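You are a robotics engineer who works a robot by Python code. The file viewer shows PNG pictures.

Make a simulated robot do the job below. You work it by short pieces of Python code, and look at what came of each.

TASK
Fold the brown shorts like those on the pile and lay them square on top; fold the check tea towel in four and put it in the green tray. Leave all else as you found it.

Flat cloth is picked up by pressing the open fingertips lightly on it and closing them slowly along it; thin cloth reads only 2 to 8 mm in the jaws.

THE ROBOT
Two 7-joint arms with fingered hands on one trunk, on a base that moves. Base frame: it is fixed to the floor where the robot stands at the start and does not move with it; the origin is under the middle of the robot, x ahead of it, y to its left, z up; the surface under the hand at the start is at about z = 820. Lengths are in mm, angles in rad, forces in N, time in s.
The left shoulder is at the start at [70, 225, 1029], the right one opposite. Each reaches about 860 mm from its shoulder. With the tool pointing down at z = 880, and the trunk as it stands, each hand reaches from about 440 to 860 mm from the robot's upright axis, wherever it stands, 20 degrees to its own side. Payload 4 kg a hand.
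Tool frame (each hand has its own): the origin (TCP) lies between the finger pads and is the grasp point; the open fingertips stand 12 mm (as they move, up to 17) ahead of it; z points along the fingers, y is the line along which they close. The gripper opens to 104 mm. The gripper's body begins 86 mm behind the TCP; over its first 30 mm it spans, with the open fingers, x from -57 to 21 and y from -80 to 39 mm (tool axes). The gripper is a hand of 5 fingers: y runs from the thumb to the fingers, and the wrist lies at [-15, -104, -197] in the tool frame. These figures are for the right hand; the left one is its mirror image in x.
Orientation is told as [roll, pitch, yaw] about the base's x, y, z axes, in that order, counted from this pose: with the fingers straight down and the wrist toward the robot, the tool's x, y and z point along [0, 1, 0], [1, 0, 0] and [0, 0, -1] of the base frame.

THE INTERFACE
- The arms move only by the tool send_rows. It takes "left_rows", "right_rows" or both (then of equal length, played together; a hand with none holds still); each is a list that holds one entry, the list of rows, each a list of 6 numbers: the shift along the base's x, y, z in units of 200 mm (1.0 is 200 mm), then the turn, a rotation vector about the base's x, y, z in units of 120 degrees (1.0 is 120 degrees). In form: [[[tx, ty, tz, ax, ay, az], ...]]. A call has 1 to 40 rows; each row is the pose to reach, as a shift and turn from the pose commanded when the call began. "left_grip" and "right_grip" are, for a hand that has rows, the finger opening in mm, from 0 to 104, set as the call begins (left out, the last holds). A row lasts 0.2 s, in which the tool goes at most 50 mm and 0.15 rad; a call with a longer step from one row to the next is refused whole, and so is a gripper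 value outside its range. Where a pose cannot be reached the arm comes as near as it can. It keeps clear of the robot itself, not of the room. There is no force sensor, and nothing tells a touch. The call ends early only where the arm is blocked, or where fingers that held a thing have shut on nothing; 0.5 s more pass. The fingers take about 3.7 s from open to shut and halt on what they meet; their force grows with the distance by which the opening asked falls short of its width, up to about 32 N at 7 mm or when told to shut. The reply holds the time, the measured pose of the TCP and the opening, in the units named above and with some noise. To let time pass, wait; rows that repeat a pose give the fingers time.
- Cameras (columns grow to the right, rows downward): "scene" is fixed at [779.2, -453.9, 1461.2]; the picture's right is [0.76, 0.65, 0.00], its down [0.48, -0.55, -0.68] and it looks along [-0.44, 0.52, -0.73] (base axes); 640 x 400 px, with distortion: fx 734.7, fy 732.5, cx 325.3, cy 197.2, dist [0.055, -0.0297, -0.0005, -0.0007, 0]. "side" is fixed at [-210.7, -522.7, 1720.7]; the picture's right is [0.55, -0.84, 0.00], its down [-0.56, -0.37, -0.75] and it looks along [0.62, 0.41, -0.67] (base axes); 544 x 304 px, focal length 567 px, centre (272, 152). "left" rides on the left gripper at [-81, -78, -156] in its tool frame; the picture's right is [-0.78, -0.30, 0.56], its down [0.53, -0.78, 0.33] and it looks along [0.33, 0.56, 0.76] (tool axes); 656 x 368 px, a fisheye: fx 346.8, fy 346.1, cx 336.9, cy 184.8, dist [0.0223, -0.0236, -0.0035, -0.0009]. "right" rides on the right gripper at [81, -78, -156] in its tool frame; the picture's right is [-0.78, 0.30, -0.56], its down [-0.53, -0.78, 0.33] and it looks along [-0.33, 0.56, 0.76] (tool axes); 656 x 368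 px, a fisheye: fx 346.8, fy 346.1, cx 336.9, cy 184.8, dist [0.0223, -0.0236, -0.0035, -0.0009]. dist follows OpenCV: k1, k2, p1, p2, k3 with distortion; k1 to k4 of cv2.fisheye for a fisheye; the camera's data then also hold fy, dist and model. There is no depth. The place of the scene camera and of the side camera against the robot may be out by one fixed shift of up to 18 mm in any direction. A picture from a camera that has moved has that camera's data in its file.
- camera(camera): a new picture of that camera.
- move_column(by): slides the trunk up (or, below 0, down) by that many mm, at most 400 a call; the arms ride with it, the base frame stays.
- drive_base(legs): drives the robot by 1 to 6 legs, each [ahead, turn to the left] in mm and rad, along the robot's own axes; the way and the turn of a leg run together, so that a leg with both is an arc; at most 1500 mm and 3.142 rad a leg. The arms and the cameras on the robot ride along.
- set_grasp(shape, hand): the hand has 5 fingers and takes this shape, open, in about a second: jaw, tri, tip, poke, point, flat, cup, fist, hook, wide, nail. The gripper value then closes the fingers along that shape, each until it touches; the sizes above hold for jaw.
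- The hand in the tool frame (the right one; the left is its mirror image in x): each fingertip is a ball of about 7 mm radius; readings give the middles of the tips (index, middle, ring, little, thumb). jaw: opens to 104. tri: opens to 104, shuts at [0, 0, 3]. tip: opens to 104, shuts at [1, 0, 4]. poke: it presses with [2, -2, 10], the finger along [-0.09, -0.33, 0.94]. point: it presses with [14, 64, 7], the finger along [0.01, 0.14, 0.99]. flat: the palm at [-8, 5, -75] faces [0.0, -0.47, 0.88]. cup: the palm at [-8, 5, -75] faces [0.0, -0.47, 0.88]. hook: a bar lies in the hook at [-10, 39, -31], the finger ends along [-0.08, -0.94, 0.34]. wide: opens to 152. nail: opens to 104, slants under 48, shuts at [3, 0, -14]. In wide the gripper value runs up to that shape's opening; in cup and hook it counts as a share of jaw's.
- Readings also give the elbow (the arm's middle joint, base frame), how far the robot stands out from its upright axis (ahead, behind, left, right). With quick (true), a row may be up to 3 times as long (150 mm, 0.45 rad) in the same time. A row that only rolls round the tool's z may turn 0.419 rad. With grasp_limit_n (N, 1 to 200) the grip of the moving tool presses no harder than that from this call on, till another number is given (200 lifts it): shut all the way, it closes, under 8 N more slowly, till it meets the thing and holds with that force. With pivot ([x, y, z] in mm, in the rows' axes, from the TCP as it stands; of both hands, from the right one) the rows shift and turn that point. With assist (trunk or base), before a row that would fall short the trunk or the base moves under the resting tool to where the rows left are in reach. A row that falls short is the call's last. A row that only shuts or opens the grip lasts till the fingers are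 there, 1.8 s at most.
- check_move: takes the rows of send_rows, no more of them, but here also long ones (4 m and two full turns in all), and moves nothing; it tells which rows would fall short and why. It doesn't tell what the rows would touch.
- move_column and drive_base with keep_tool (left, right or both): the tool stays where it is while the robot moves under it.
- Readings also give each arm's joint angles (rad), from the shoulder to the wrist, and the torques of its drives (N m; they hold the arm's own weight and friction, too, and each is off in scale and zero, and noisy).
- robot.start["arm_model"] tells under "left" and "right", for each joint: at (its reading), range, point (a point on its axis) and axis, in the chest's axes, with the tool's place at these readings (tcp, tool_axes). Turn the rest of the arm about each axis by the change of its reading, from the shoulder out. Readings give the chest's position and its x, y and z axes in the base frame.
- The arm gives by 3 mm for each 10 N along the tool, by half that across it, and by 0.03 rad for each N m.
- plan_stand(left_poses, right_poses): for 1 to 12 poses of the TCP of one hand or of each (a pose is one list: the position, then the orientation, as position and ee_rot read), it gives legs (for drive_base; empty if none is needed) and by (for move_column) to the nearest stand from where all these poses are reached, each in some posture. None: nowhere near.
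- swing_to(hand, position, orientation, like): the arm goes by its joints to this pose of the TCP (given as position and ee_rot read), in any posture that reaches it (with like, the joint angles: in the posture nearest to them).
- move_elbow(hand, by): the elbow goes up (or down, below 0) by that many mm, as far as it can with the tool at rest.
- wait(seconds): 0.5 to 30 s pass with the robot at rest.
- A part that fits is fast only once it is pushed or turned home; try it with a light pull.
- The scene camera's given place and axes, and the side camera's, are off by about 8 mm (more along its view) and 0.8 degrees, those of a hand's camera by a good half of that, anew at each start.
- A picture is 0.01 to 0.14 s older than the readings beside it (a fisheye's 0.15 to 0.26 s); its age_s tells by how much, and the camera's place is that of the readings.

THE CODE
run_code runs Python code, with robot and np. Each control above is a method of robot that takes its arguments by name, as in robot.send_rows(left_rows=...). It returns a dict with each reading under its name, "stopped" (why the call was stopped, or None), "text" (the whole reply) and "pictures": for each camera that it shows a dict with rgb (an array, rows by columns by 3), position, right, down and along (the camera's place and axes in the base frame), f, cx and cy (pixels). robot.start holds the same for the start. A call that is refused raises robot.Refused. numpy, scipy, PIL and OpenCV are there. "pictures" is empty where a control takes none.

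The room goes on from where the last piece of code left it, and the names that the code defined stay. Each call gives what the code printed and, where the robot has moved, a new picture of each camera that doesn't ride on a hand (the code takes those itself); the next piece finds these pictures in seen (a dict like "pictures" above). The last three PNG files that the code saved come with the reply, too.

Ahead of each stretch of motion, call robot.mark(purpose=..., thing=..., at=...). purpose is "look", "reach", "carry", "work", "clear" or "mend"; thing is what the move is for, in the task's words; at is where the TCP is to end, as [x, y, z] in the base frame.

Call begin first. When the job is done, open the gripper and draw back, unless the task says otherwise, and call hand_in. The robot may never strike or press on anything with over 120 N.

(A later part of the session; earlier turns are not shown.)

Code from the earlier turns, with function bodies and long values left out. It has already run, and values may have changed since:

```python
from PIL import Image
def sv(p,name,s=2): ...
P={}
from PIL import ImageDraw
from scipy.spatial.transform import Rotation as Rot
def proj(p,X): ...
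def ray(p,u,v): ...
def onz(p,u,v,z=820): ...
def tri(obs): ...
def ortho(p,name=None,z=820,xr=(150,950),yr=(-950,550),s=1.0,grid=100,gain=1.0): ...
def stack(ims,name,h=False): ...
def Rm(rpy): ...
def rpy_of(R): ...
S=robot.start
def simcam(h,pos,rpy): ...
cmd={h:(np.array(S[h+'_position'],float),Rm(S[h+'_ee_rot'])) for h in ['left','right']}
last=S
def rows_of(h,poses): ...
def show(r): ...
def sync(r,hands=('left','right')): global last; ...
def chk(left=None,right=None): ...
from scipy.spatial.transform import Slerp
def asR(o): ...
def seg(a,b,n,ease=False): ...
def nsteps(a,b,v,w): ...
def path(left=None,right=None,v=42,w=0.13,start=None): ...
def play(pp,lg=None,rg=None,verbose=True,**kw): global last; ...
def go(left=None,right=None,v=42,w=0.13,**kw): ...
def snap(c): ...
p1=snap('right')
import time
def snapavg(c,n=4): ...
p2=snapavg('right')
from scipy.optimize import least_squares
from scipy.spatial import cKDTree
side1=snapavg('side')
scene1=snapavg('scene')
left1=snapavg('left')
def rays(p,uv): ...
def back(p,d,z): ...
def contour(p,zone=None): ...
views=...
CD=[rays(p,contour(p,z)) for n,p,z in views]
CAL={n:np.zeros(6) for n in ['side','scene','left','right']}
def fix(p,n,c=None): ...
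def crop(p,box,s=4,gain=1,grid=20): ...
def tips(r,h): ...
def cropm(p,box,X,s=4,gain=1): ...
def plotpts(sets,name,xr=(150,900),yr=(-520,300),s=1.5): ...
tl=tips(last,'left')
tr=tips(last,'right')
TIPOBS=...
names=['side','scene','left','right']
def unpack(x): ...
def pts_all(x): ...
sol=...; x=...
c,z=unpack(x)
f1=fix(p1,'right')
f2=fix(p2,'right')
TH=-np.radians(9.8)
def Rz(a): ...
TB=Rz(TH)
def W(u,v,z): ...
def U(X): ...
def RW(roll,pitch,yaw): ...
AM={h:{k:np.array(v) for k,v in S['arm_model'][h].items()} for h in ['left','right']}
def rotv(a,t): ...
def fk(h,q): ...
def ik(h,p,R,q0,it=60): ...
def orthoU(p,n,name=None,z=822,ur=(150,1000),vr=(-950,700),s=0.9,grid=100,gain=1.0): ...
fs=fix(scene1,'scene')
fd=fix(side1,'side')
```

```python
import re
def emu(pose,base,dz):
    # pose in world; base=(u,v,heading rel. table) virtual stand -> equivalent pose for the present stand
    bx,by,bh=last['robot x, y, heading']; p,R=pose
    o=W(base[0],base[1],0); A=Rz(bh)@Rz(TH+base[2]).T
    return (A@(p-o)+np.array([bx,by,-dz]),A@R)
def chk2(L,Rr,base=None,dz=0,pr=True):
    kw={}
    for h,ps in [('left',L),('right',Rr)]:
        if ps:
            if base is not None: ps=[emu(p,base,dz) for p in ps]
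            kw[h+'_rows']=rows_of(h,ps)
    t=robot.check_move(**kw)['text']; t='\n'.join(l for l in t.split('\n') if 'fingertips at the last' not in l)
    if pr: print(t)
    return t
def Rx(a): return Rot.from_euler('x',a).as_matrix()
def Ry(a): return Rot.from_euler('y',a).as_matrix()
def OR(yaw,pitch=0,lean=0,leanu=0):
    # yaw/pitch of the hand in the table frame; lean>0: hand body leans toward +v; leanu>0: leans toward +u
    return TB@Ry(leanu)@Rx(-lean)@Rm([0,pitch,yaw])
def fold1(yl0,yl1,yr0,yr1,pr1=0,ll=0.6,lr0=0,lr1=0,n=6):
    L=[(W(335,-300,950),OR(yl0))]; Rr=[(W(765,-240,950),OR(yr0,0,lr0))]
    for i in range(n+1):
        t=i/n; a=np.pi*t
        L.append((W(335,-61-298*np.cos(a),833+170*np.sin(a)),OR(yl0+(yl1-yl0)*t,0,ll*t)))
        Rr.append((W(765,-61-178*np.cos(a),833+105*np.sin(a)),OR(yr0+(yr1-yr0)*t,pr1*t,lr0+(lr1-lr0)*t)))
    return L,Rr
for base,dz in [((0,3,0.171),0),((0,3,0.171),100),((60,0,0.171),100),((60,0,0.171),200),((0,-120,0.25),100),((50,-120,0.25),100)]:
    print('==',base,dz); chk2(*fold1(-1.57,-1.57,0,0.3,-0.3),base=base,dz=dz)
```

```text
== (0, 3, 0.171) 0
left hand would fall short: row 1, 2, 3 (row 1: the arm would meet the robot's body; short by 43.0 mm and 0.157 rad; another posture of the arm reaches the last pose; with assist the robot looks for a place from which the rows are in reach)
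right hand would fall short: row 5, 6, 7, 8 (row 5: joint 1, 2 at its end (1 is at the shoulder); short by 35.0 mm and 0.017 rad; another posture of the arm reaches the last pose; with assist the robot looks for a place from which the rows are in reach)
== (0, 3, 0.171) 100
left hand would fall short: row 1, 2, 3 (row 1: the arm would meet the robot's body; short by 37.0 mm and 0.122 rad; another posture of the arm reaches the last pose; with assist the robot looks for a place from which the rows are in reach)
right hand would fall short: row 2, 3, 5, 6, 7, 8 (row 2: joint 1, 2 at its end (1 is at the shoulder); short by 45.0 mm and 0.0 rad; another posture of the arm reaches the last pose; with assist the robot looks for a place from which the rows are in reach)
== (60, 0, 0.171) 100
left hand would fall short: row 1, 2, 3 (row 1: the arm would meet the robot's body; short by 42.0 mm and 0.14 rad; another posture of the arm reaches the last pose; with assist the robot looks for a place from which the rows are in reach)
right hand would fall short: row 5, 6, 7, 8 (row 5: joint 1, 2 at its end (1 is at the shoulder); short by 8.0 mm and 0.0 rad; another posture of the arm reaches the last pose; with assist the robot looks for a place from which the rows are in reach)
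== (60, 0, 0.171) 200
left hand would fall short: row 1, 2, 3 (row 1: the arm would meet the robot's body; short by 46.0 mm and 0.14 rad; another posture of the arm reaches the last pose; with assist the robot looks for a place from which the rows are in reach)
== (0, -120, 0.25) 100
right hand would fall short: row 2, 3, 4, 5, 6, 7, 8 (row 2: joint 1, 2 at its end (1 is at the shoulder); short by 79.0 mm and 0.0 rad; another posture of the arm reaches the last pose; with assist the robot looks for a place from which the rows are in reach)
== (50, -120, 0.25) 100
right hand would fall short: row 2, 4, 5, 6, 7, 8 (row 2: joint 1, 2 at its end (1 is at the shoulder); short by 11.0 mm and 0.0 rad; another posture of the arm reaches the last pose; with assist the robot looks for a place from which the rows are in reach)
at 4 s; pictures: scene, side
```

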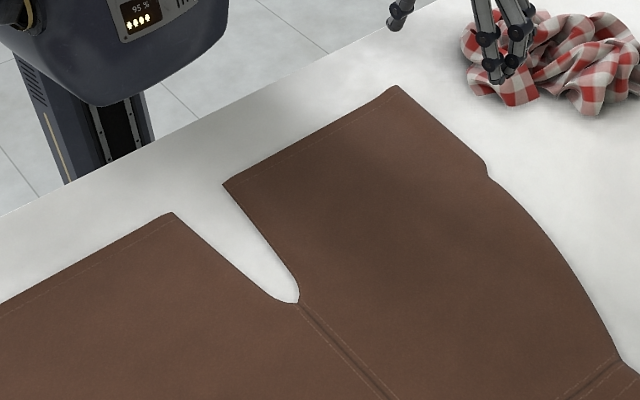

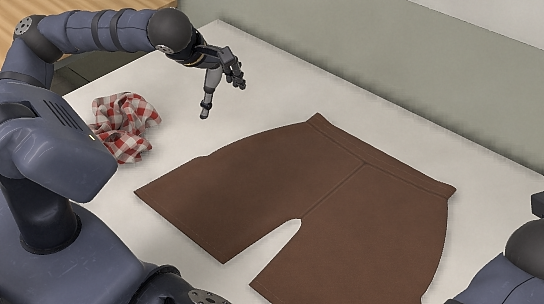

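```python
for X in [[850,-100,840],[920,-100,840],[1000,-150,840],[1080,-150,840]]:
    r=robot.plan_stand(right_poses=[X+[0,0,0]]); print(X,r['text'])
r=robot.plan_stand(right_poses=[list(W(765,-660,860))+[0,0,0]],left_poses=[list(W(765,-560,860))+[0,0,-0.5]]); print(r['text'])
t0=time.time()
for base in [(60,0,0.0),(60,0,-0.1),(60,0,-0.2),(100,0,-0.1),(100,0,0),(60,-60,0.1),(60,-60,0)]:
  for dz in [100,200]:
    L,Rr=fold1(-1.57,-1.57,0,0.5,-0.3)
    pre=(W(500,-330,1000),OR(0))
    print('==',base,dz); t=chk2([L[0]]+L,[pre]+Rr,base=base,dz=dz,pr=False); print(re.sub(r'; (another|with assist|the last pose).*','',t))
print(time.time()-t0)
```

```text
[850, -100, 840] legs: [[0.0, 0.321], [237.2, 0.0], [0.0, -0.321]]
by: 0.0
[920, -100, 840] legs: [[0.0, 0.321], [237.2, 0.0], [0.0, -0.321]]
by: 0.0
[1000, -150, 840] legs: [[150.0, 0.0], [0.0, 0.524]]
by: 0.0
[1080, -150, 840] legs: None
by: None
legs: [[0.0, -1.25], [474.3, 0.0], [0.0, 0.988]]
by: 100.0
== (60, 0, 0.0) 100
left hand would fall short: row 3, 4, 7, 8, 9 (row 3: the arm would meet the robot's body; short by 85.0 mm and 0.0 rad
right hand would fall short: row 3, 4, 5, 6, 7, 8, 9 (row 3: joint 1, 2 at its end (1 is at the shoulder); short by 108.0 mm and 0.0 rad
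== (60, 0, 0.0) 200
left hand would fall short: row 3, 4 (row 3: the arm would meet the robot's body; short by 97.0 mm and 0.0 rad
== (60, 0, -0.1) 100
left hand would fall short: row 3, 6, 7, 8, 9 (row 3: the arm would meet the robot's body; short by 12.0 mm and 0.0 rad
== (60, 0, -0.1) 200
left hand would fall short: row 3, 7, 8 (row 3: the arm would meet the robot's body; short by 23.0 mm and 0.0 rad
== (60, 0, -0.2) 100
left hand would fall short: row 6, 7, 8, 9 (row 6: joint 4 at its end (1 is at the shoulder); short by 42.0 mm and 0.035 rad
right hand would fall short: row 9 (row 9: the arm would meet the robot's body; short by 19.0 mm and 0.035 rad
== (60, 0, -0.2) 200
left hand would fall short: row 3, 6, 7, 8, 9 (row 3: the arm would meet the other arm; short by 75.0 mm and 0.0 rad
right hand would fall short: row 3, 8, 9 (row 3: the arm would meet the other arm; short by 30.0 mm and 0.0 rad
== (100, 0, -0.1) 100
left hand would fall short: row 3, 6, 7, 8, 9 (row 3: the arm would meet the robot's body; short by 40.0 mm and 0.0 rad
== (100, 0, -0.1) 200
left hand would fall short: row 3, 6, 7, 8, 9 (row 3: the arm would meet the robot's body; short by 55.0 mm and 0.0 rad
== (100, 0, 0) 100
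left hand would fall short: row 3, 4, 6, 7, 8, 9 (row 3: the arm would meet the other arm; short by 122.0 mm and 0.0 rad
== (100, 0, 0) 200
left hand would fall short: row 3, 4, 6, 7, 8, 9 (row 3: the arm would meet the robot's body; short by 119.0 mm and 0.0 rad
== (60, -60, 0.1) 100
left hand would fall short: row 3 (row 3: the arm would meet the other arm; short by 121.0 mm and 0.0 rad
== (60, -60, 0.1) 200
left hand would fall short: row 3 (row 3: the arm would meet the robot's body; short by 44.0 mm and 0.0 rad
== (60, -60, 0) 100
left hand would fall short: row 6, 7, 8 (row 6: joint 4 at its end (1 is at the shoulder); short by 10.0 mm and 0.0 rad
== (60, -60, 0) 200
right hand would fall short: row 9 (row 9: the arm would meet the robot's body; short by 8.0 mm and 0.017 rad
4.938965320587158
at 4 s; pictures: scene, side
```

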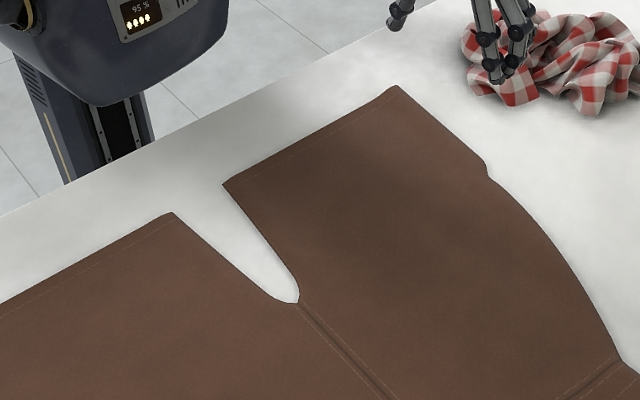

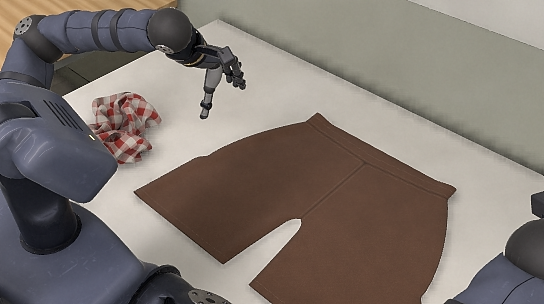

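```python
def short(t): return re.sub(r'; (another|with assist|the last pose).*','',t)
VC=-61.5
def f1poses(ts,leanL=0.35,leanR=0.7):
    L=[];Rr=[]
    for t in ts:
        a=np.pi*t; s=np.clip((t-0.35)/0.65,0,1)
        L.append((W(768,VC+172*np.cos(a),833+115*np.sin(a)),OR(-1.57,0,-leanL*s)))
        Rr.append((W(338,VC+292*np.cos(a),833+190*np.sin(a)),OR(1.57,0,-leanR*s)))
    return L,Rr
for base in [(50,0,-0.25),(50,0,-0.15),(70,10,-0.15),(70,10,-0.05),(40,10,-0.3)]:
  for dz in [50,120,200]:
    L,Rr=f1poses([0,0.1,0.2,0.3,0.4,0.5])
    L=[(W(650,150,1000),OR(-0.6)),(W(768,110,920),OR(-1.57)),(W(768,110,880),OR(-1.57))]+L
    Rr=[(W(450,-330,1000),OR(0)),(W(380,-50,950),OR(1.0)),(W(338,230,880),OR(1.57))]+Rr
    print('==',base,dz,short(chk2(L,Rr,base=base,dz=dz,pr=False)))
for base in [(150,-25,-0.45),(130,-20,-0.4),(170,-40,-0.5),(120,-20,-0.3)]:
  for dz in [50,120,200]:
    L,Rr=f1poses([0.5,0.6,0.7,0.8,0.9,1])
    L=[(W(650,150,1000),OR(-0.6))]+L
    Rr=[(W(450,-330,1000),OR(0))]+Rr
    print('==',base,dz,short(chk2(L,Rr,base=base,dz=dz,pr=False)))
```

```text
== (50, 0, -0.25) 50 right hand would fall short: row 2, 3, 4, 5, 6, 7, 8, 9 (row 2: joint 1, 2 at its end (1 is at the shoulder); short by 16.0 mm and 0.052 rad
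== (50, 0, -0.25) 120 every row is in reach
== (50, 0, -0.25) 200 right hand would fall short: row 3, 4 (row 3: the arm would meet the robot's body; short by 12.0 mm and 0.017 rad
== (50, 0, -0.15) 50 left hand would fall short: row 8, 9 (row 8: the arm is stretched; short by 9.0 mm and 0.0 rad; no clear posture reaches the last pose from here; it does with the base 100.0 mm ahead and 0.0 to the left; it does with the tool turned by [0.07, -0.524, -0.035] rad about the base axes
right hand would fall short: row 3, 4, 5, 6, 7, 8 (row 3: joint 1, 2 at its end (1 is at the shoulder); short by 273.0 mm and 0.541 rad
== (50, 0, -0.15) 120 left hand would fall short: row 9 (row 9: the arm is stretched; short by 54.0 mm and 0.07 rad; no clear posture reaches the last pose from here; it does with the base 100.0 mm ahead and 0.0 to the left; it does with the tool turned by [0.07, -0.524, -0.035] rad about the base axes
== (50, 0, -0.15) 200 left hand would fall short: row 3, 4, 5, 6, 7, 8, 9 (row 3: the arm is stretched; short by 27.0 mm and 0.0 rad; no clear posture reaches the last pose from here; it does with the base 100.0 mm ahead and 0.0 to the left; it does with the tool turned by [0.07, -0.524, -0.035] rad about the base axes
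== (70, 10, -0.15) 50 left hand would fall short: row 9 (row 9: joint 4 at its end (1 is at the shoulder); short by 8.0 mm and 0.0 rad
right hand would fall short: row 3, 4, 5, 6, 7, 8 (row 3: joint 1, 2 at its end (1 is at the shoulder); short by 262.0 mm and 0.524 rad
== (70, 10, -0.15) 120 right hand would fall short: row 2, 3 (row 2: joint 4 at its end (1 is at the shoulder); short by 186.0 mm and 0.646 rad
== (70, 10, -0.15) 200 left hand would fall short: row 9 (row 9: joint 4 at its end (1 is at the shoulder); short by 9.0 mm and 0.017 rad
right hand would fall short: row 2 (row 2: joint 4 at its end (1 is at the shoulder); short by 147.0 mm and 0.506 rad
== (70, 10, -0.05) 50 left hand would fall short: row 8, 9 (row 8: the arm is stretched; short by 34.0 mm and 0.017 rad; no clear posture reaches the last pose from here; it does with the base 100.0 mm ahead and 0.0 to the left; it does with the tool turned by [0.017, -0.524, -0.035] rad about the base axes
right hand would fall short: row 2, 3, 4, 5, 6, 7, 8 (row 2: joint 4 at its end (1 is at the shoulder); short by 189.0 mm and 0.646 rad
== (70, 10, -0.05) 120 left hand would fall short: row 4, 8, 9 (row 4: the arm is stretched; short by 9.0 mm and 0.0 rad; no clear posture reaches the last pose from here; it does with the base 100.0 mm ahead and 0.0 to the left; it does with the tool turned by [0.017, -0.524, -0.035] rad about the base axes
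right hand would fall short: row 2, 3, 4, 5, 6, 7, 8, 9 (row 2: joint 4 at its end (1 is at the shoulder); short by 252.0 mm and 0.855 rad
== (70, 10, -0.05) 200 left hand would fall short: row 3, 4, 5, 6, 7, 8, 9 (row 3: the arm is stretched; short by 40.0 mm and 0.0 rad; no clear posture reaches the last pose from here; it does with the base 100.0 mm ahead and 0.0 to the left; it does with the tool turned by [0.017, -0.524, -0.035] rad about the base axes
right hand would fall short: row 2, 3, 4, 5, 9 (row 2: joint 4 at its end (1 is at the shoulder); short by 252.0 mm and 0.855 rad
== (40, 10, -0.3) 50 right hand would fall short: row 2, 3, 4, 5, 6, 7, 8, 9 (row 2: joint 1, 2 at its end (1 is at the shoulder); short by 27.0 mm and 0.087 rad
== (40, 10, -0.3) 120 right hand would fall short: row 3, 4, 5 (row 3: joint 6, 7 at its end (1 is at the shoulder); short by 177.0 mm and 3.473 rad
== (40, 10, -0.3) 200 left hand would fall short: row 4 (row 4: the arm would meet the other arm; short by 3.0 mm and 0.0 rad
right hand would fall short: row 3, 4 (row 3: joint 6, 7 at its end (1 is at the shoulder); short by 173.0 mm and 3.403 rad
== (150, -25, -0.45) 50 right hand would fall short: row 2, 3, 4, 5, 6, 7 (row 2: joint 2 at its end (1 is at the shoulder); short by 236.0 mm and 3.805 rad
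== (150, -25, -0.45) 120 right hand would fall short: row 1, 2, 3, 4, 5, 6, 7 (row 1: joint 4 at its end (1 is at the shoulder); short by 183.0 mm and 0.576 rad
== (150, -25, -0.45) 200 right hand would fall short: row 1, 2, 3, 4, 5, 6, 7 (row 1: joint 4 at its end (1 is at the shoulder); short by 272.0 mm and 0.82 rad
== (130, -20, -0.4) 50 right hand would fall short: row 2, 3, 4, 5, 6, 7 (row 2: joint 2 at its end (1 is at the shoulder); short by 230.0 mm and 3.7 rad
== (130, -20, -0.4) 120 right hand would fall short: row 2, 3, 4, 5, 6, 7 (row 2: joint 5, 7 at its end (1 is at the shoulder); short by 139.0 mm and 2.217 rad
== (130, -20, -0.4) 200 right hand would fall short: row 1, 2, 3, 4, 5, 6, 7 (row 1: joint 4 at its end (1 is at the shoulder); short by 247.0 mm and 0.733 rad
== (170, -40, -0.5) 50 right hand would fall short: row 2, 3, 4, 5, 6, 7 (row 2: joint 2 at its end (1 is at the shoulder); short by 246.0 mm and 3.962 rad
== (170, -40, -0.5) 120 right hand would fall short: row 1, 2, 3, 4, 5, 6, 7 (row 1: joint 4 at its end (1 is at the shoulder); short by 227.0 mm and 0.733 rad
== (170, -40, -0.5) 200 left hand would fall short: row 1 (row 1: joint 4 at its end (1 is at the shoulder); short by 162.0 mm and 0.035 rad
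right hand would fall short: row 1, 2, 3, 4, 5, 6, 7 (row 1: joint 4 at its end (1 is at the shoulder); short by 299.0 mm and 0.908 rad
== (120, -20, -0.3) 50 left hand would fall short: row 7 (row 7: the arm is stretched; short by 24.0 mm and 0.035 rad; no clear posture reaches the last pose from here; it does with the base 100.0 mm ahead and 0.0 to the left; it does with the tool turned by [0.14, -0.471, -0.175] rad about the base axes
right hand would fall short: row 2, 3, 4, 5, 6, 7 (row 2: joint 2, 6 at its end (1 is at the shoulder); short by 215.0 mm and 3.456 rad
== (120, -20, -0.3) 120 left hand would fall short: row 7 (row 7: the arm is stretched; short by 34.0 mm and 0.052 rad; no clear posture reaches the last pose from here; it does with the base 100.0 mm ahead and 0.0 to the left; it does with the tool turned by [0.14, -0.471, -0.175] rad about the base axes
right hand would fall short: row 2, 3, 4, 5, 6, 7 (row 2: joint 5, 7 at its end (1 is at the shoulder); short by 140.0 mm and 2.234 rad
== (120, -20, -0.3) 200 left hand would fall short: row 6, 7 (row 6: the arm is stretched; short by 19.0 mm and 0.017 rad; no clear posture reaches the last pose from here; it does with the base 100.0 mm ahead and 0.0 to the left; it does with the tool turned by [-0.244, -0.436, -0.122] rad about the base axes
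right hand would fall short: row 1, 2, 3, 4, 5, 6, 7 (row 1: joint 4 at its end (1 is at the shoulder); short by 219.0 mm and 0.663 rad
at 4 s; pictures: scene, side
```

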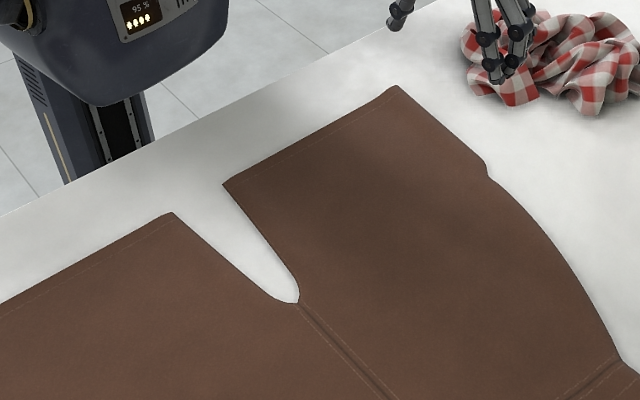

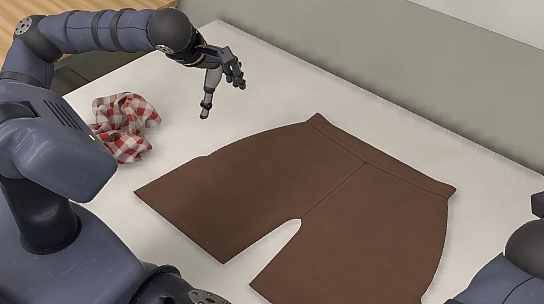

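```python
Z={}
for h in ['left','right']:
    pp,RR,pts,ax=fk(h,np.zeros(7)); Z[h]=(pp,RR,pts,ax); print(h,'\n',pts.round(),'\n',ax.round(2),'\n',pp.round(),RR.round(2))
for h in ['left','right']: print(AM[h]['range'].round(2).tolist())
```

```text
left 
 [[  70.  155.    0.]
 [  70.  225.    0.]
 [  70.  225.  -99.]
 [  90.  225. -330.]
 [  70.  225. -429.]
 [  70.  225. -640.]
 [  70.  225. -695.]] 
 [[ 0. -1.  0.]
 [ 1.  0.  0.]
 [-0.  0.  1.]
 [-0. -1.  0.]
 [-0.  0.  1.]
 [ 0. -1.  0.]
 [-0.  0.  1.]] 
 [  35.  210. -860.] [[-0.   0.8 -0.6]
 [ 1.  -0.  -0. ]
 [-0.  -0.6 -0.8]]
right 
 [[  70. -155.    0.]
 [  70. -225.    0.]
 [  70. -225.  -99.]
 [  90. -225. -330.]
 [  70. -225. -429.]
 [  70. -225. -640.]
 [  70. -225. -695.]] 
 [[ 0. -1.  0.]
 [-1.  0. -0.]
 [ 0. -0. -1.]
 [-0. -1.  0.]
 [ 0. -0. -1.]
 [-0. -1.  0.]
 [-0. -0. -1.]] 
 [  35. -210. -860.] [[-0.   0.8 -0.6]
 [ 1.  -0.  -0. ]
 [-0.  -0.6 -0.8]]
[[-1.15, 2.97], [-0.4, 2.57], [-2.57, 2.57], [0.03, 2.51], [-2.86, 2.86], [-2.01, 2.01], [-3.0, 3.0]]
[[-1.15, 2.97], [-0.4, 2.57], [-2.57, 2.57], [0.03, 2.51], [-2.86, 2.86], [-2.01, 2.01], [-3.0, 3.0]]
at 4 s; pictures: none, as the robot has not moved
```

```python
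import warnings; warnings.filterwarnings('ignore')
PSI=np.radians(np.arange(-180,180,8.))
def wrap(a): return (a+np.pi)%(2*np.pi)-np.pi
def iks(h,p,R):
    # chest frame; all swivel solutions: q, elbow, wrist, joint margin
    pp,RR,pts,ax=Z[h]; s=1 if h=='left' else -1
    Sh=pts[1]; Rh=R@RR.T; Wr=p+Rh@(pts[5]-pp); d=np.linalg.norm(Wr-Sh)
    a=pts[3]-Sh; b=pts[5]-pts[3]; la,lb=np.linalg.norm(a),np.linalg.norm(b)
    c=(d*d-la*la-lb*lb)/(2*la*lb)
    if c>=0.995 or c<-1: return None
    off=np.arccos(a@b/la/lb); q4=np.arccos(c)+off
    R4=rotv(np.array([0,-1.,0]),q4); w0=a+R4@b; n0=w0/np.linalg.norm(w0); e0=a-(a@n0)*n0; e0/=np.linalg.norm(e0)
    n=(Wr-Sh)/d; e1=np.array([0,0,-1.]); e1=e1-(e1@n)*n; e1/=np.linalg.norm(e1); e2=np.cross(n,e1)*s
    E=np.cos(PSI)[:,None]*e1+np.sin(PSI)[:,None]*e2
    F0=np.array([n0,e0,np.cross(n0,e0)]).T; F=np.stack([np.tile(n,(len(PSI),1)),E,np.cross(n,E)],-1); Rs=F@F0.T
    es=Rot.from_matrix(Rs).as_euler('YXZ'); ew=Rot.from_matrix(np.transpose(Rs@R4,(0,2,1))@Rh).as_euler('ZYZ')
    out=[]
    for e_ in (es,np.c_[es[:,0]+np.pi,np.pi-es[:,1],es[:,2]+np.pi]):
        for w_ in (np.c_[ew[:,0],ew[:,1],ew[:,2]],):
            out.append(wrap(np.c_[-e_[:,0],s*e_[:,1],s*e_[:,2],np.full(len(PSI),q4),s*w_[:,0],-w_[:,1],s*w_[:,2]]))
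    Q=np.concatenate(out); El=np.tile(Sh+Rs@a,(2,1)); lo,hi=AM[h]['range'].T
    M=np.minimum(Q-lo,hi-Q); M[:,3]=np.minimum(Q[:,3]-0.25,hi[3]-Q[:,3])
    return Q,El,Wr,M.min(1),Sh
def boxd(X,lo,hi): return np.linalg.norm(np.maximum(np.maximum(lo-X,X-hi),0),axis=-1)
def armpts(h,p,R,El,Wr,Sh):
    s=1 if h=='left' else -1; n=len(El)
    up=[Sh+(El-Sh)*t for t in (0.4,0.6,0.8,1)]; fo=[El+(Wr-El)*t for t in (0.2,0.4,0.6,0.8,1)]
    hd=[np.tile(p+R@np.array(x),(n,1)) for x in ([15*s,-60,-140],[15*s,-10,-80],[10*s,0,-20],[-81*s,-78,-170])]
    return np.stack(up+fo+hd,1),np.array([52]*4+[48]*5+[52,50,40,35.])
def bodyd(X): return np.minimum(boxd(X,np.array([-150,-110,-100.]),np.array([95,110,80.]))-45,boxd(X,np.array([-50,-50,150.]),np.array([80,50,380.]))-45)
def score(poses,base,dz,detail=False):
    o=W(base[0],base[1],1029.3+dz); A=Rz(TH+base[2]).T; res={}
    for h,(p,R) in poses.items():
        pc=A@(p-o); Rc=A@R; r=iks(h,pc,Rc)
        if r is None: return -300
        Q,El,Wr,M,Sh=r; X,rad=armpts(h,pc,Rc,El,Wr,Sh)
        sc=np.minimum(M*200,(bodyd(X)-rad).min(1)); sc=np.minimum(sc,(X[:,:9,2]+o[2]-48-850).min(1))
        k=np.argsort(-sc)[:16]; res[h]=(sc[k],X[k],rad,Q[k],El[k])
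    if len(res)==1:
        v=next(iter(res.values())); return (v[0][0],v[3][0].round(2)) if detail else v[0][0]
    l,r=res['left'],res['right']
    D=np.linalg.norm(l[1][:,None,:,None]-r[1][None,:,None,:],axis=-1)-l[2][:,None]-r[2][None,:]
    T=np.minimum(np.minimum(l[0][:,None],r[0][None,:]),D.min((2,3))); i,j=np.unravel_index(T.argmax(),T.shape)
    if detail: return round(T[i,j]),round(l[0][i]),round(r[0][j]),round(D[i,j].min()),l[3][i].round(2),r[3][j].round(2),l[4][i].round(),r[4][j].round()
    return T[i,j]
L,Rr=f1poses([0,0.25,0.5,0.75,1])
for l,r_ in zip(L,Rr): print(score(dict(left=l,right=r_),(50,0,-0.25),120,True))
import itertools
def scan(sets,us,vs,hs,dzs,top=8):
    out=[]
    for u,v,hh,dz in itertools.product(us,vs,hs,dzs):
        m=1e9
        for ps in sets:
            m=min(m,score(ps,(u,v,hh),dz))
            if m<-20: break
        out.append((round(m),u,v,round(hh,2),dz))
    out.sort(reverse=True); return out[:top] if top else out
t0=time.time()
SS=[dict(left=l,right=r_) for l,r_ in zip(L,Rr)]
for sets in (SS[:3],SS[2:],SS):
    print(scan(sets,[0,40,80,120],[-60,0,60,120,180],[0,-0.2,-0.4,-0.6,-0.8,-1.0],[0,100,200]),time.time()-t0)
```

```text
(13, 75, 13, 34, array([ 1.18,  0.52, -0.92,  0.63,  1.65, -1.4 , -1.38]), array([ 1.2 , -0.33, -1.7 ,  1.58,  1.14, -0.93,  0.14]), array([ 347.,  374., -100.]), array([ 354., -100., -113.]))
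(9, 97, 9, 20, array([ 1.3 ,  0.49, -0.97,  0.73,  1.65, -1.45, -1.18]), array([ 1.29, -0.13, -1.34,  1.92,  1.29, -1.27,  0.16]), array([361., 366., -67.]), array([ 383., -162.,  -85.]))
(36, 36, 42, 109, array([ 1.72, -0.18,  2.32,  0.43, -1.72, -1.39, -1.55]), array([ 1.26,  0.61, -1.05,  2.3 ,  1.75, -1.19, -0.18]), array([396., 180.,  34.]), array([ 341., -399.,  -75.]))
-300
-300
[(35, 80, 180, -0.6, 200), (23, 40, 180, -0.6, 100), (17, 80, 180, -0.8, 200), (15, 40, 180, -0.6, 200), (15, 40, 60, -0.4, 100), (13, 40, 120, -0.6, 200), (13, 40, 60, -0.4, 200), (11, 40, 180, -0.8, 200)] 1.4868831634521484
[(19, 120, 60, -0.6, 100), (19, 120, 60, -0.6, 0), (19, 120, 60, -0.8, 200), (19, 120, 60, -0.8, 100), (19, 120, 60, -0.8, 0), (19, 120, 0, -0.6, 200), (19, 120, 0, -0.6, 100), (19, 120, 0, -0.6, 0)] 2.9698307514190674
[(-20, 120, 0, 0, 0), (-20, 0, 60, -0.6, 100), (-22, 40, 180, -1.0, 0), (-22, 0, 120, -0.8, 200), (-23, 120, 60, -0.8, 200), (-23, 120, 0, -0.4, 0), (-23, 80, 0, 0, 0), (-24, 0, 120, -0.8, 100)] 4.4100000858306885
at 4 s; pictures: none, as the robot has not moved
```

```python
def f1poses(ts,yl=(-1.35,-1.45),yr=(1.85,1.4),leanL=0.4,leanR=0.7,rl=150,rr=268,ul=768,ur=338,hl=100,hr=170):
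    L=[];Rr=[]
    for t in ts:
        a=np.pi*t; s=np.clip((t-0.25)/0.75,0,1)
        L.append((W(ul,VC+rl*np.cos(a),832+hl*np.sin(a)),OR(yl[0]+(yl[1]-yl[0])*t,0,-leanL*s)))
        Rr.append((W(ur,VC+rr*np.cos(a),832+hr*np.sin(a)),OR(yr[0]+(yr[1]-yr[0])*t,0,-leanR*s)))
    return L,Rr
for yr in [(1.57,1.57),(1.85,1.4),(2.1,1.3)]:
    L,Rr=f1poses([0,0.15,0.3,0.45,0.6,0.8,1],yr=yr,rl=172,rr=292)
    SS=[dict(left=l,right=r_) for l,r_ in zip(L,Rr)]
    print(yr)
    print(scan(SS[:4],[20,40,60,80],[0],[-0.1,-0.2,-0.3,-0.4,-0.5],[50,100,150,200],5))
    print(scan(SS[3:],[40,60,80,100,120,140],[-40,-20,0],[-0.3,-0.4,-0.5,-0.6,-0.7,-0.8],[100,150],5))
```

```text
(1.57, 1.57)
[(22, 40, 0, -0.2, 50), (21, 40, 0, -0.2, 100), (18, 40, 0, -0.2, 150), (14, 60, 0, -0.1, 150), (14, 60, 0, -0.1, 100)]
[(18, 100, 0, -0.5, 100), (18, 100, 0, -0.6, 150), (18, 100, 0, -0.6, 100), (18, 100, 0, -0.7, 150), (18, 100, 0, -0.7, 100)]
(1.85, 1.4)
[(22, 60, 0, -0.1, 100), (20, 60, 0, -0.1, 150), (18, 40, 0, -0.2, 50), (17, 60, 0, -0.1, 50), (17, 60, 0, -0.2, 100)]
[(17, 120, 0, -0.6, 150), (17, 120, 0, -0.6, 100), (17, 100, 0, -0.5, 100), (17, 100, 0, -0.6, 150), (17, 100, 0, -0.6, 100)]
(2.1, 1.3)
[(26, 60, 0, -0.1, 100), (25, 80, 0, -0.1, 50), (23, 60, 0, -0.1, 150), (17, 80, 0, -0.1, 200), (17, 60, 0, -0.1, 50)]
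[(17, 120, 0, -0.5, 150), (17, 120, 0, -0.5, 100), (17, 120, 0, -0.6, 150), (17, 120, 0, -0.6, 100), (17, 100, 0, -0.5, 100)]
at 4 s; pictures: none, as the robot has not moved
```

```python
def baseU(r=None):
    b=(r or last)['robot x, y, heading']; x=U([b[0],b[1],0]); return round(x[0],1),round(x[1],1),round(b[2]-TH,3)
robot.mark(purpose='reach',thing='brown shorts, left waist and hem corners',at=list(map(float,W(338,230,832))))
r=robot.move_column(by=110); sync(r)
r=robot.drive_base(legs=[[55,-0.315]]); sync(r); show(r); print(baseU())
L,Rr=f1poses([0,0.1,0.2,0.3,0.4,0.5],yr=(1.95,1.35),rl=172,rr=292)
La=[(W(600,120,1080),OR(-0.5)),(W(700,115,990),OR(-1.0)),(W(768,110,920),OR(-1.35)),(W(768,110,880),OR(-1.35))]
Ra=[(W(430,-420,1080),OR(-0.3)),(W(430,-120,980),OR(0.9)),(W(370,120,910),OR(1.7)),(W(338,230,880),OR(1.95))]
print(short(chk2(La+L,Ra+Rr,pr=False)))
```

```text
left [545.3, -115.9, 1152.4] [0.0, 0.0, -0.318] grip 103.7 q [1.981, 0.48, -1.372, 1.847, 1.391, -1.709, 1.33] elb [495.0, 226.0, 1263.0]
right [58.0, -640.7, 1210.2] [0.002, 0.297, -1.618] grip 103.7 q [0.831, 2.396, -0.534, 1.679, 1.89, -1.717, 0.904] elb [-175.0, -413.0, 1311.0]
t 8.2 stopped None base [55.1, -6.9, -0.323] chest [55.0, -8.5, 1139.0]
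(np.float64(55.5), np.float64(2.6), np.float64(-0.152))
right hand would fall short: row 3, 4, 5, 6, 7, 8, 9, 10 (row 3: the arm would meet the robot's body; short by 136.0 mm and 2.915 rad
at 8 s; pictures: scene, side
```

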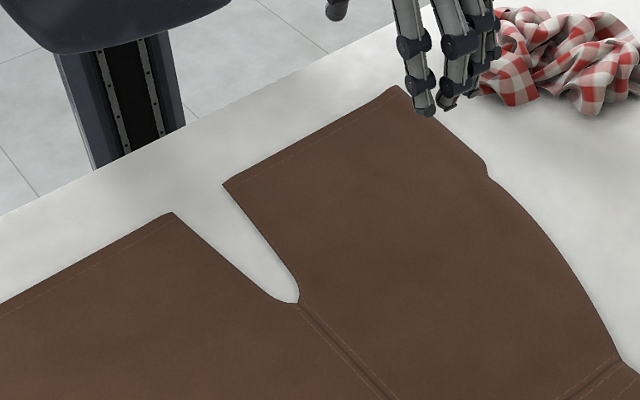

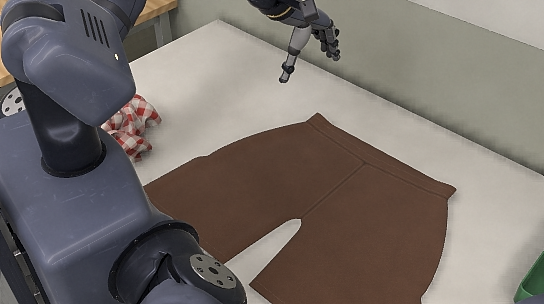

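```python
def rows_of(h,poses):
    p0,Ra=cmd[h]; out=[]; prev=np.zeros(3)
    for p,R in poses:
        w=Rot.from_matrix(R@Ra.T).as_rotvec(); n=np.linalg.norm(w)
        if n>1e-6:
            w2=w*(n-2*np.pi)/n
            if np.linalg.norm(w2-prev)<np.linalg.norm(w-prev): w=w2
        prev=w; out.append(list(map(float,np.r_[(np.array(p)-p0)/200,w/np.radians(120)])))
    return [out]
print(short(chk2(La+L,Ra+Rr,pr=False)))
for l,r_ in zip(La+L,Ra+Rr): print(score(dict(left=l,right=r_),baseU(),110,True))
```

```text
every row is in reach
(60, 106, 60, 351, array([ 2.23,  0.98, -1.93,  1.98,  1.58, -1.09,  0.69]), array([ 1.06,  1.4 , -0.5 ,  2.21,  1.34, -1.66,  0.83]), array([232., 489., 117.]), array([ 135., -549.,  -16.]))
(36, 123, 36, 245, array([ 1.58,  0.85, -1.43,  1.48,  1.71, -1.08, -0.25]), array([ 1.18,  0.78, -0.99,  2.33,  1.32, -1.38,  0.39]), array([302., 461.,   4.]), array([ 302., -444.,  -84.]))
(62, 103, 62, 125, array([ 1.55,  0.56, -1.6 ,  0.83,  2.14, -1.16, -1.05]), array([ 1.55,  0.09, -1.65,  1.93,  1.53, -0.85, -0.01]), array([361., 382.,  -8.]), array([ 400., -236.,   -9.]))
(25, 102, 25, 41, array([ 1.47,  0.54, -1.59,  0.81,  2.13, -1.11, -1.1 ]), array([ 1.4 , -0.27, -1.63,  1.58,  1.59, -0.94, -0.31]), array([361., 378., -28.]), array([ 378., -118.,  -55.]))
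(23, 98, 23, 62, array([ 1.39,  0.51, -1.58,  0.74,  2.13, -1.07, -1.17]), array([ 1.32, -0.27, -1.72,  1.54,  1.55, -0.87, -0.35]), array([363., 369., -54.]), array([ 372., -117.,  -79.]))
(30, 99, 30, 42, array([ 1.45,  0.52, -1.59,  0.78,  2.13, -1.1 , -1.12]), array([ 1.51, -0.23, -1.7 ,  1.66,  1.62, -0.83, -0.2 ]), array([364., 370., -37.]), array([ 386., -131.,  -23.]))
(35, 97, 35, 48, array([ 1.5 ,  0.48, -1.6 ,  0.79,  2.13, -1.11, -1.07]), array([ 1.26, -0.12, -1.38,  1.83,  1.39, -1.22, -0.1 ]), array([371., 360., -23.]), array([ 381., -167.,  -96.]))
(40, 90, 40, 71, array([ 1.54,  0.4 , -1.61,  0.76,  2.09, -1.13, -0.99]), array([ 1.07, -0.  , -1.11,  2.05,  1.32, -1.49, -0.07]), array([382., 334., -10.]), array([ 364., -207., -149.]))
(49, 77, 49, 120, array([ 1.57,  0.25, -1.61,  0.64,  2.04, -1.18, -0.94]), array([ 1.27,  0.4 , -1.16,  2.26,  1.57, -1.19, -0.07]), array([395., 286.,  -1.]), array([ 369., -336.,  -84.]))
(17, 17, 25, 121, array([ 1.69, -0.28,  2.33,  0.33, -1.8 , -1.28, -1.32]), array([ 1.15,  0.78, -0.99,  2.39,  1.79, -1.12, -0.3 ]), array([390., 147.,  23.]), array([ 299., -445.,  -90.]))
at 8 s; pictures: scene, side
```

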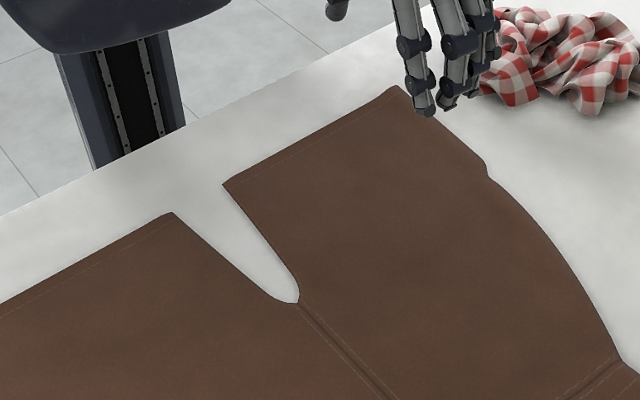

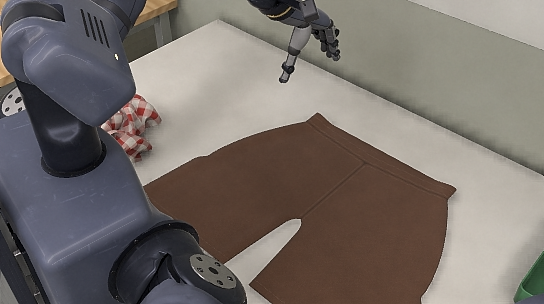

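```python
from scipy.interpolate import CubicSpline
from scipy.spatial.transform import RotationSpline
def spath(left=None,right=None,v=40,w=0.125,start=None):
    Wp={h:[(start or cmd)[h]]+[(np.array(p,float),asR(o)) for p,o in x] for h,x in [('left',left),('right',right)] if x}
    N=len(next(iter(Wp.values())))
    if N==2: return path(left,right,v,w,start)
    from scipy.interpolate import PchipInterpolator
    dt=[max(0.3,max(max(np.linalg.norm(Wp[h][i+1][0]-Wp[h][i][0])/v,Rot.from_matrix(Wp[h][i+1][1]@Wp[h][i][1].T).magnitude()/w) for h in Wp)) for i in range(N-1)]
    T=np.r_[0,np.cumsum(dt)]; n=int(np.ceil(T[-1]))
    while True:
        ts=np.linspace(0,T[-1],n+1); out={}; ok=True
        for h in Wp:
            Pp=PchipInterpolator(T,np.array([p for p,_ in Wp[h]]))(ts); Rs=Slerp(T,Rot.from_matrix([R for _,R in Wp[h]]))(np.clip(ts,0,T[-1]))
            if np.linalg.norm(np.diff(Pp,axis=0),axis=1).max()>min(49,v*1.3) or (Rs[1:]*Rs[:-1].inv()).magnitude().max()>0.145: ok=False
            out[h]=list(zip(Pp[1:],Rs.as_matrix()[1:]))
        if ok: return out
        n+=1
def chkp(pp): 
    n=len(next(iter(pp.values()))); idx=np.unique(np.linspace(0,n-1,min(n,40)).round().astype(int))
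    return short(chk2(*[[pp[h][i] for i in idx] if h in pp else None for h in ('left','right')],pr=False))
La=[(W(630,60,1090),OR(-0.5)),(W(710,90,990),OR(-1.0)),(W(762,99,910),OR(-1.3)),(W(768,99,855),OR(-1.35))]
Ra=[(W(430,-420,1080),OR(-0.3)),(W(430,-120,980),OR(0.9)),(W(370,130,900),OR(1.7)),(W(338,218,855),OR(1.95))]
pp=spath(La,Ra); t=chkp(pp); print(len(pp['left']),t)
if t.startswith('every'):
    r=play(pp,lg=44,rg=44)
    for h in ['left','right']: print(r[h+'_fingertips'],U(tips(r,h)).round(1),r[h+'_joint torques'])
    time.sleep(.3); a=fix(snap('left'),'left'); b=fix(snap('right'),'right')
    stack([crop(a,(0,0,656,368),2,1.4,0),crop(b,(0,0,656,368),2,1.4,0)],'a.png')
```

```text
29 right hand would fall short: row 22, 23, 24, 25, 26, 27, 28, 29 (row 22: joint 1, 2 at its end (1 is at the shoulder); short by 11.0 mm and 0.035 rad
at 8 s; pictures: scene, side
```

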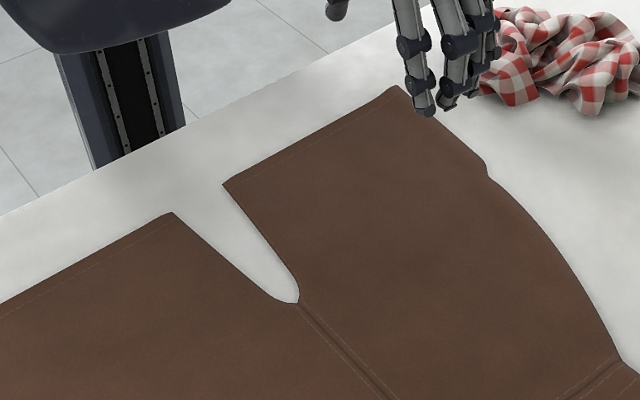

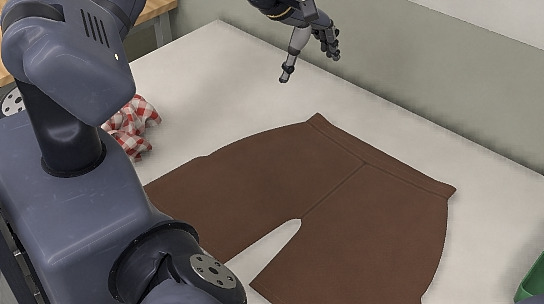

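```python
cands={
'a':[(W(400,-450,980),OR(-0.3)),(W(400,-120,900),OR(0.9)),(W(360,130,875),OR(1.7)),(W(338,218,855),OR(1.95))],
'b':[(W(480,-420,1000),OR(-0.3)),(W(480,-120,920),OR(0.6)),(W(400,130,880),OR(1.4)),(W(338,218,855),OR(1.95))],
'c':[(W(520,-420,1030),OR(-0.3)),(W(520,-120,950),OR(0.4)),(W(430,130,890),OR(1.2)),(W(338,218,855),OR(1.95))],
'd':[(W(450,-420,950),OR(-0.5,-0.3)),(W(450,-120,890),OR(0.6,-0.3)),(W(390,130,870),OR(1.4,-0.15)),(W(338,218,855),OR(1.95))]}
for k,Ra in cands.items():
    pp=spath(La,Ra); print(k,len(pp['left']),chkp(pp))
```

```text
a 29 every row is in reach
b 32 every row is in reach
c 35 right hand would fall short: row 22, 23, 24, 25, 26, 27, 28, 29, 30, 31, 32, 33, 34, 35 (row 22: joint 1, 2 at its end (1 is at the shoulder); short by 20.0 mm and 0.052 rad
d 34 every row is in reach
at 8 s; pictures: scene, side
```

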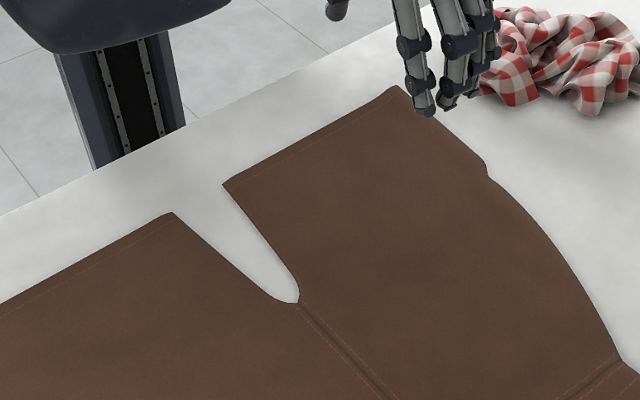

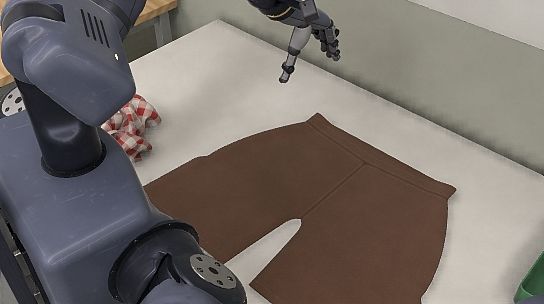

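```python
def hands(name='a.png',s=2,gain=1.4):
    global HL,HR
    HL=fix(snap('left'),'left'); HR=fix(snap('right'),'right')
    stack([crop(HL,(0,0,656,368),s,gain,0),crop(HR,(0,0,656,368),s,gain,0)],name)
def st(r=None):
    r=r or last
    for h in ['left','right']: print(h,'U',U(r[h+'_position']).round(1),'grip',r[h+'_grip_width'],'tipsU',U(tips(r,h))[[0,1,4]].round(1).tolist(),'tq',r[h+'_joint torques'])
pp=spath(La,cands['a'])
r=play(pp,lg=44,rg=44); st()
for h in ['left','right']: print(r[h+'_fingertips'])
time.sleep(.3); hands()
```

```text
left [773.1, -33.9, 854.7] [0.003, -0.002, -1.522] grip 42.2 q [1.314, 0.492, -1.267, 0.78, 1.841, -1.176, -1.07] elb [512.0, 225.0, 1069.0]
right [370.5, 157.7, 854.7] [-0.004, 0.0, 1.782] grip 42.2 q [1.196, -0.227, -1.545, 1.6, 1.405, -1.072, -0.337] elb [361.0, -247.0, 1023.0]
t 14.7 stopped None base [55.1, -6.9, -0.323] chest [55.3, -8.7, 1138.7]
left U [767.6  98.2 854.7] grip 42.2 tipsU [[768.4, 68.4, 850.5], [784.5, 71.7, 851.4], [760.4, 127.2, 850.9]] tq [22.94, 2.09, 4.34, 1.98, 0.53, 0.78, 0.2]
right U [338.3 218.5 854.7] grip 42.2 tipsU [[322.7, 242.7, 851.4], [337.9, 249.8, 850.4], [349.9, 190.8, 852.0]] tq [8.3, -3.31, 6.22, 2.91, 0.12, 0.75, 0.1]
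[[-5.7, 29.2, 4.2], [10.7, 29.5, 3.4], [26.4, 30.2, 0.3], [42.9, 33.0, -10.9], [-0.7, -29.9, 3.7]]
[[5.4, 28.3, 3.3], [-11.3, 29.2, 4.3], [-26.4, 29.7, 0.5], [-41.2, 32.5, -12.3], [-0.5, -30.0, 2.7]]
at 15 s; pictures: scene, side, a.png
```

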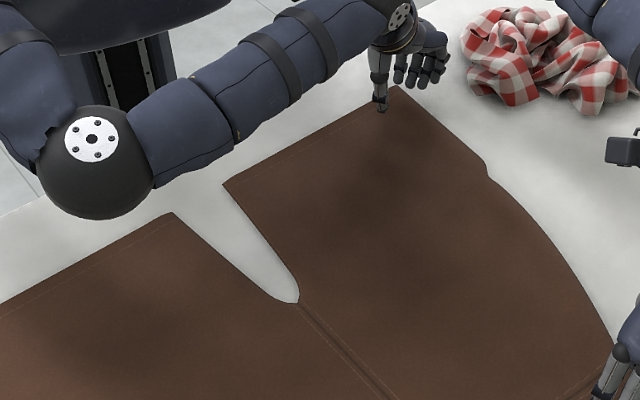

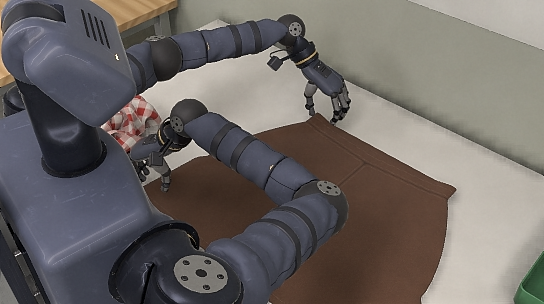

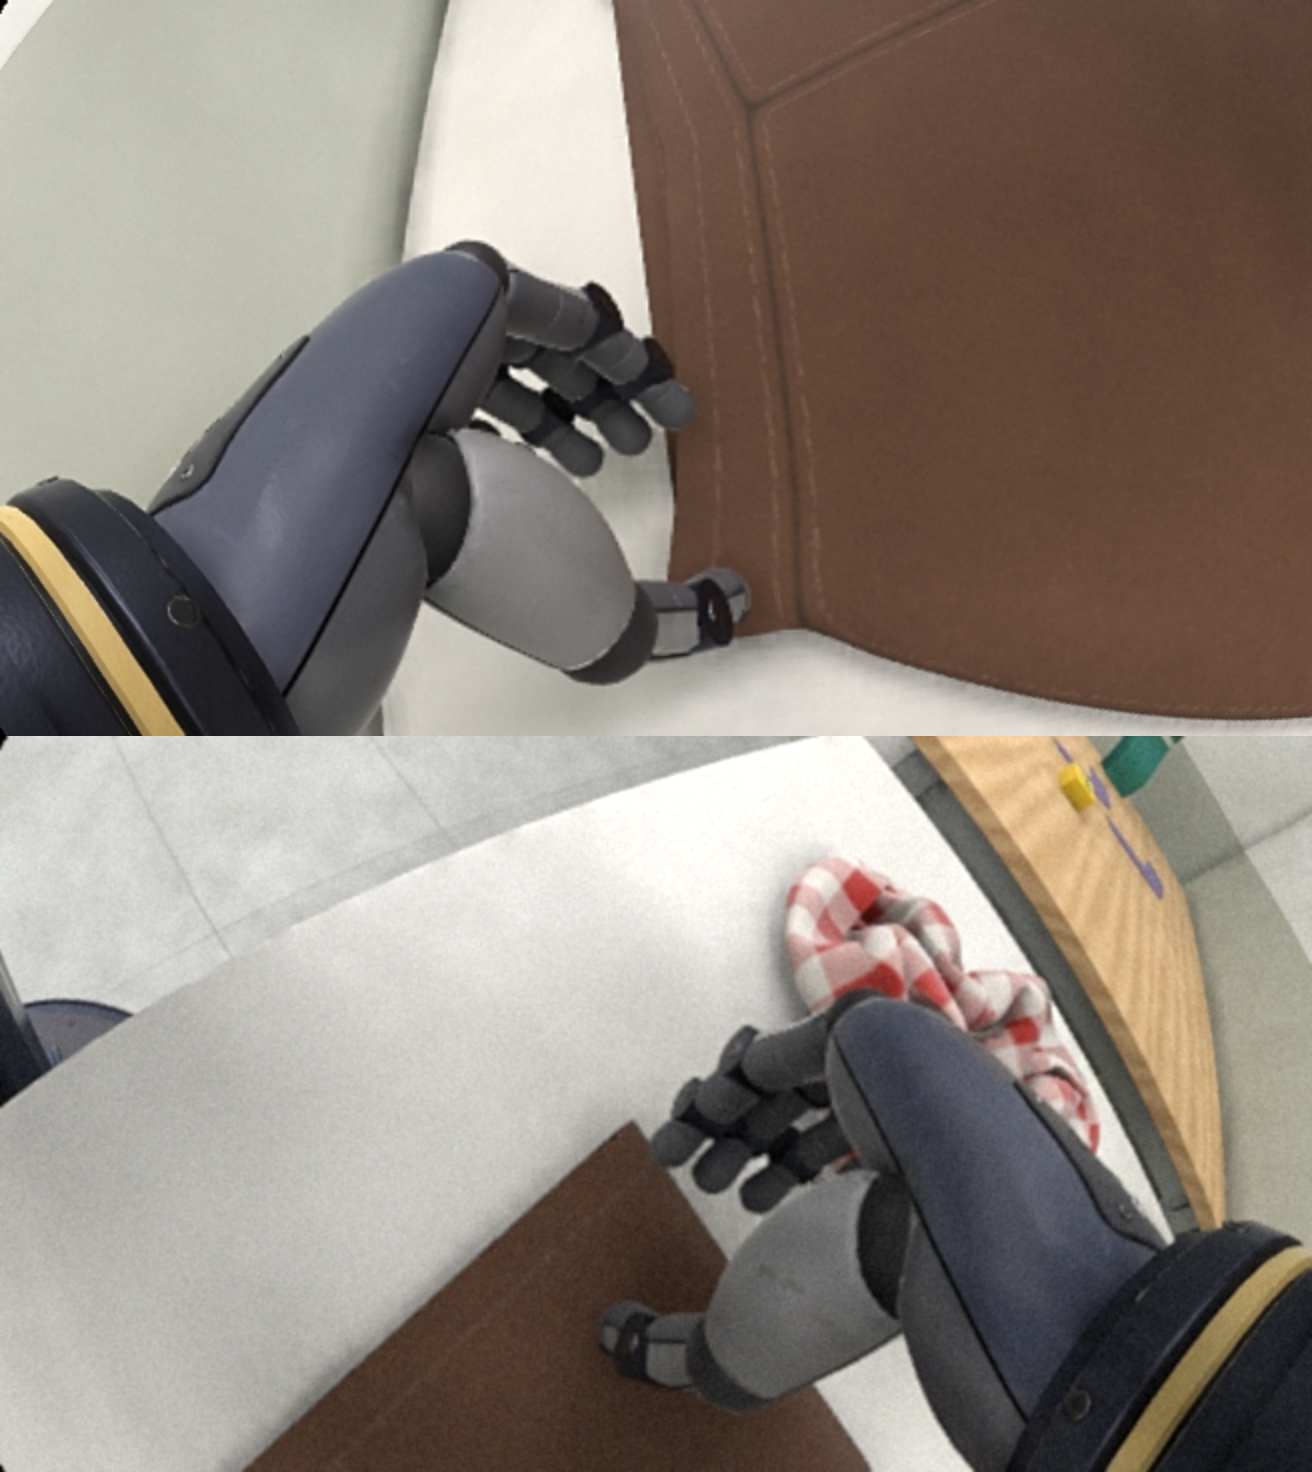

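```python
for z in (818,820,822,824):
    print(z,'hem corner',U(onz(HR,633/2-.25,(1121-736)/2-.25,z)).round(1),'waist T',U(onz(HL,753/2-.25,106/2-.25,z)).round(1),'band side',U(onz(HL,803/2-.25,628/2-.25,z)).round(1))
print(U(onz(fix(left1,'left'),520.75,49.25,822)),U(onz(fix(P['right'],'right'),166.75,30.75,822)),U(onz(fix(left1,'left'),390.5,99,822)))
def shift(h,d,R=None): return (cmd[h][0]+TB@np.array(d,float),cmd[h][1] if R is None else R)
r=go([shift('left',[0,0,-14]),shift('left',[0,0,-21])],[shift('right',[0,0,-14]),shift('right',[0,0,-21])],v=10,verbose=False); st()
r=go([shift('left',[0,0,-4])],[shift('right',[0,0,-4])],v=4,verbose=False); st()
for h in ['left','right']: print(r[h+'_fingertips'])
time.sleep(.3); hands()
```

```text
818 hem corner [312.8 260.5 818. ] waist T [730.8 -68.3 818. ] band side [755.  135.5 818. ]
820 hem corner [312.5 259.  820. ] waist T [730.2 -66.  820. ] band side [754.2 135.7 820. ]
822 hem corner [312.3 257.6 822. ] waist T [729.6 -63.7 822. ] band side [753.3 135.9 822. ]
824 hem corner [312.1 256.1 824. ] waist T [728.9 -61.3 824. ] band side [752.5 136.1 824. ]
[728.80211445 -60.62313326 822.        ] [730.50591715 -60.09574489 822.        ] [756.28235558 137.39000615 822.        ]
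left U [768.1  98.6 834.7] grip 42.5 tipsU [[768.9, 68.8, 830.6], [785.3, 72.8, 830.8], [760.9, 127.6, 830.9]] tq [21.0, 2.34, 3.89, 2.13, 0.4, 0.68, 0.16]
right U [338.6 217.9 834.1] grip 42.5 tipsU [[323.1, 242.2, 830.8], [338.3, 249.2, 829.8], [350.3, 190.3, 831.4]] tq [8.29, -3.83, 6.06, 2.99, 0.15, 0.58, 0.12]
left U [768.2  98.2 833.9] grip 43.4 tipsU [[769.1, 68.4, 829.8], [785.4, 72.4, 830.1], [761.0, 127.2, 830.0]] tq [17.95, 1.23, 3.02, 1.13, 0.11, 0.49, 0.05]
right U [338.2 218.2 833.3] grip 42.7 tipsU [[322.7, 242.5, 830.0], [337.9, 249.6, 829.1], [349.8, 190.6, 830.5]] tq [7.3, -3.44, 3.91, 2.09, 0.13, 0.06, 0.03]
[[-5.7, 29.2, 4.2], [11.1, 28.9, 4.0], [26.4, 30.2, 0.3], [42.9, 33.0, -10.9], [-0.7, -29.9, 3.7]]
[[5.4, 28.3, 3.3], [-11.3, 29.2, 4.3], [-26.4, 29.7, 0.5], [-41.2, 32.5, -12.3], [-0.5, -30.0, 2.7]]
at 16 s; pictures: scene, side, a.png
```

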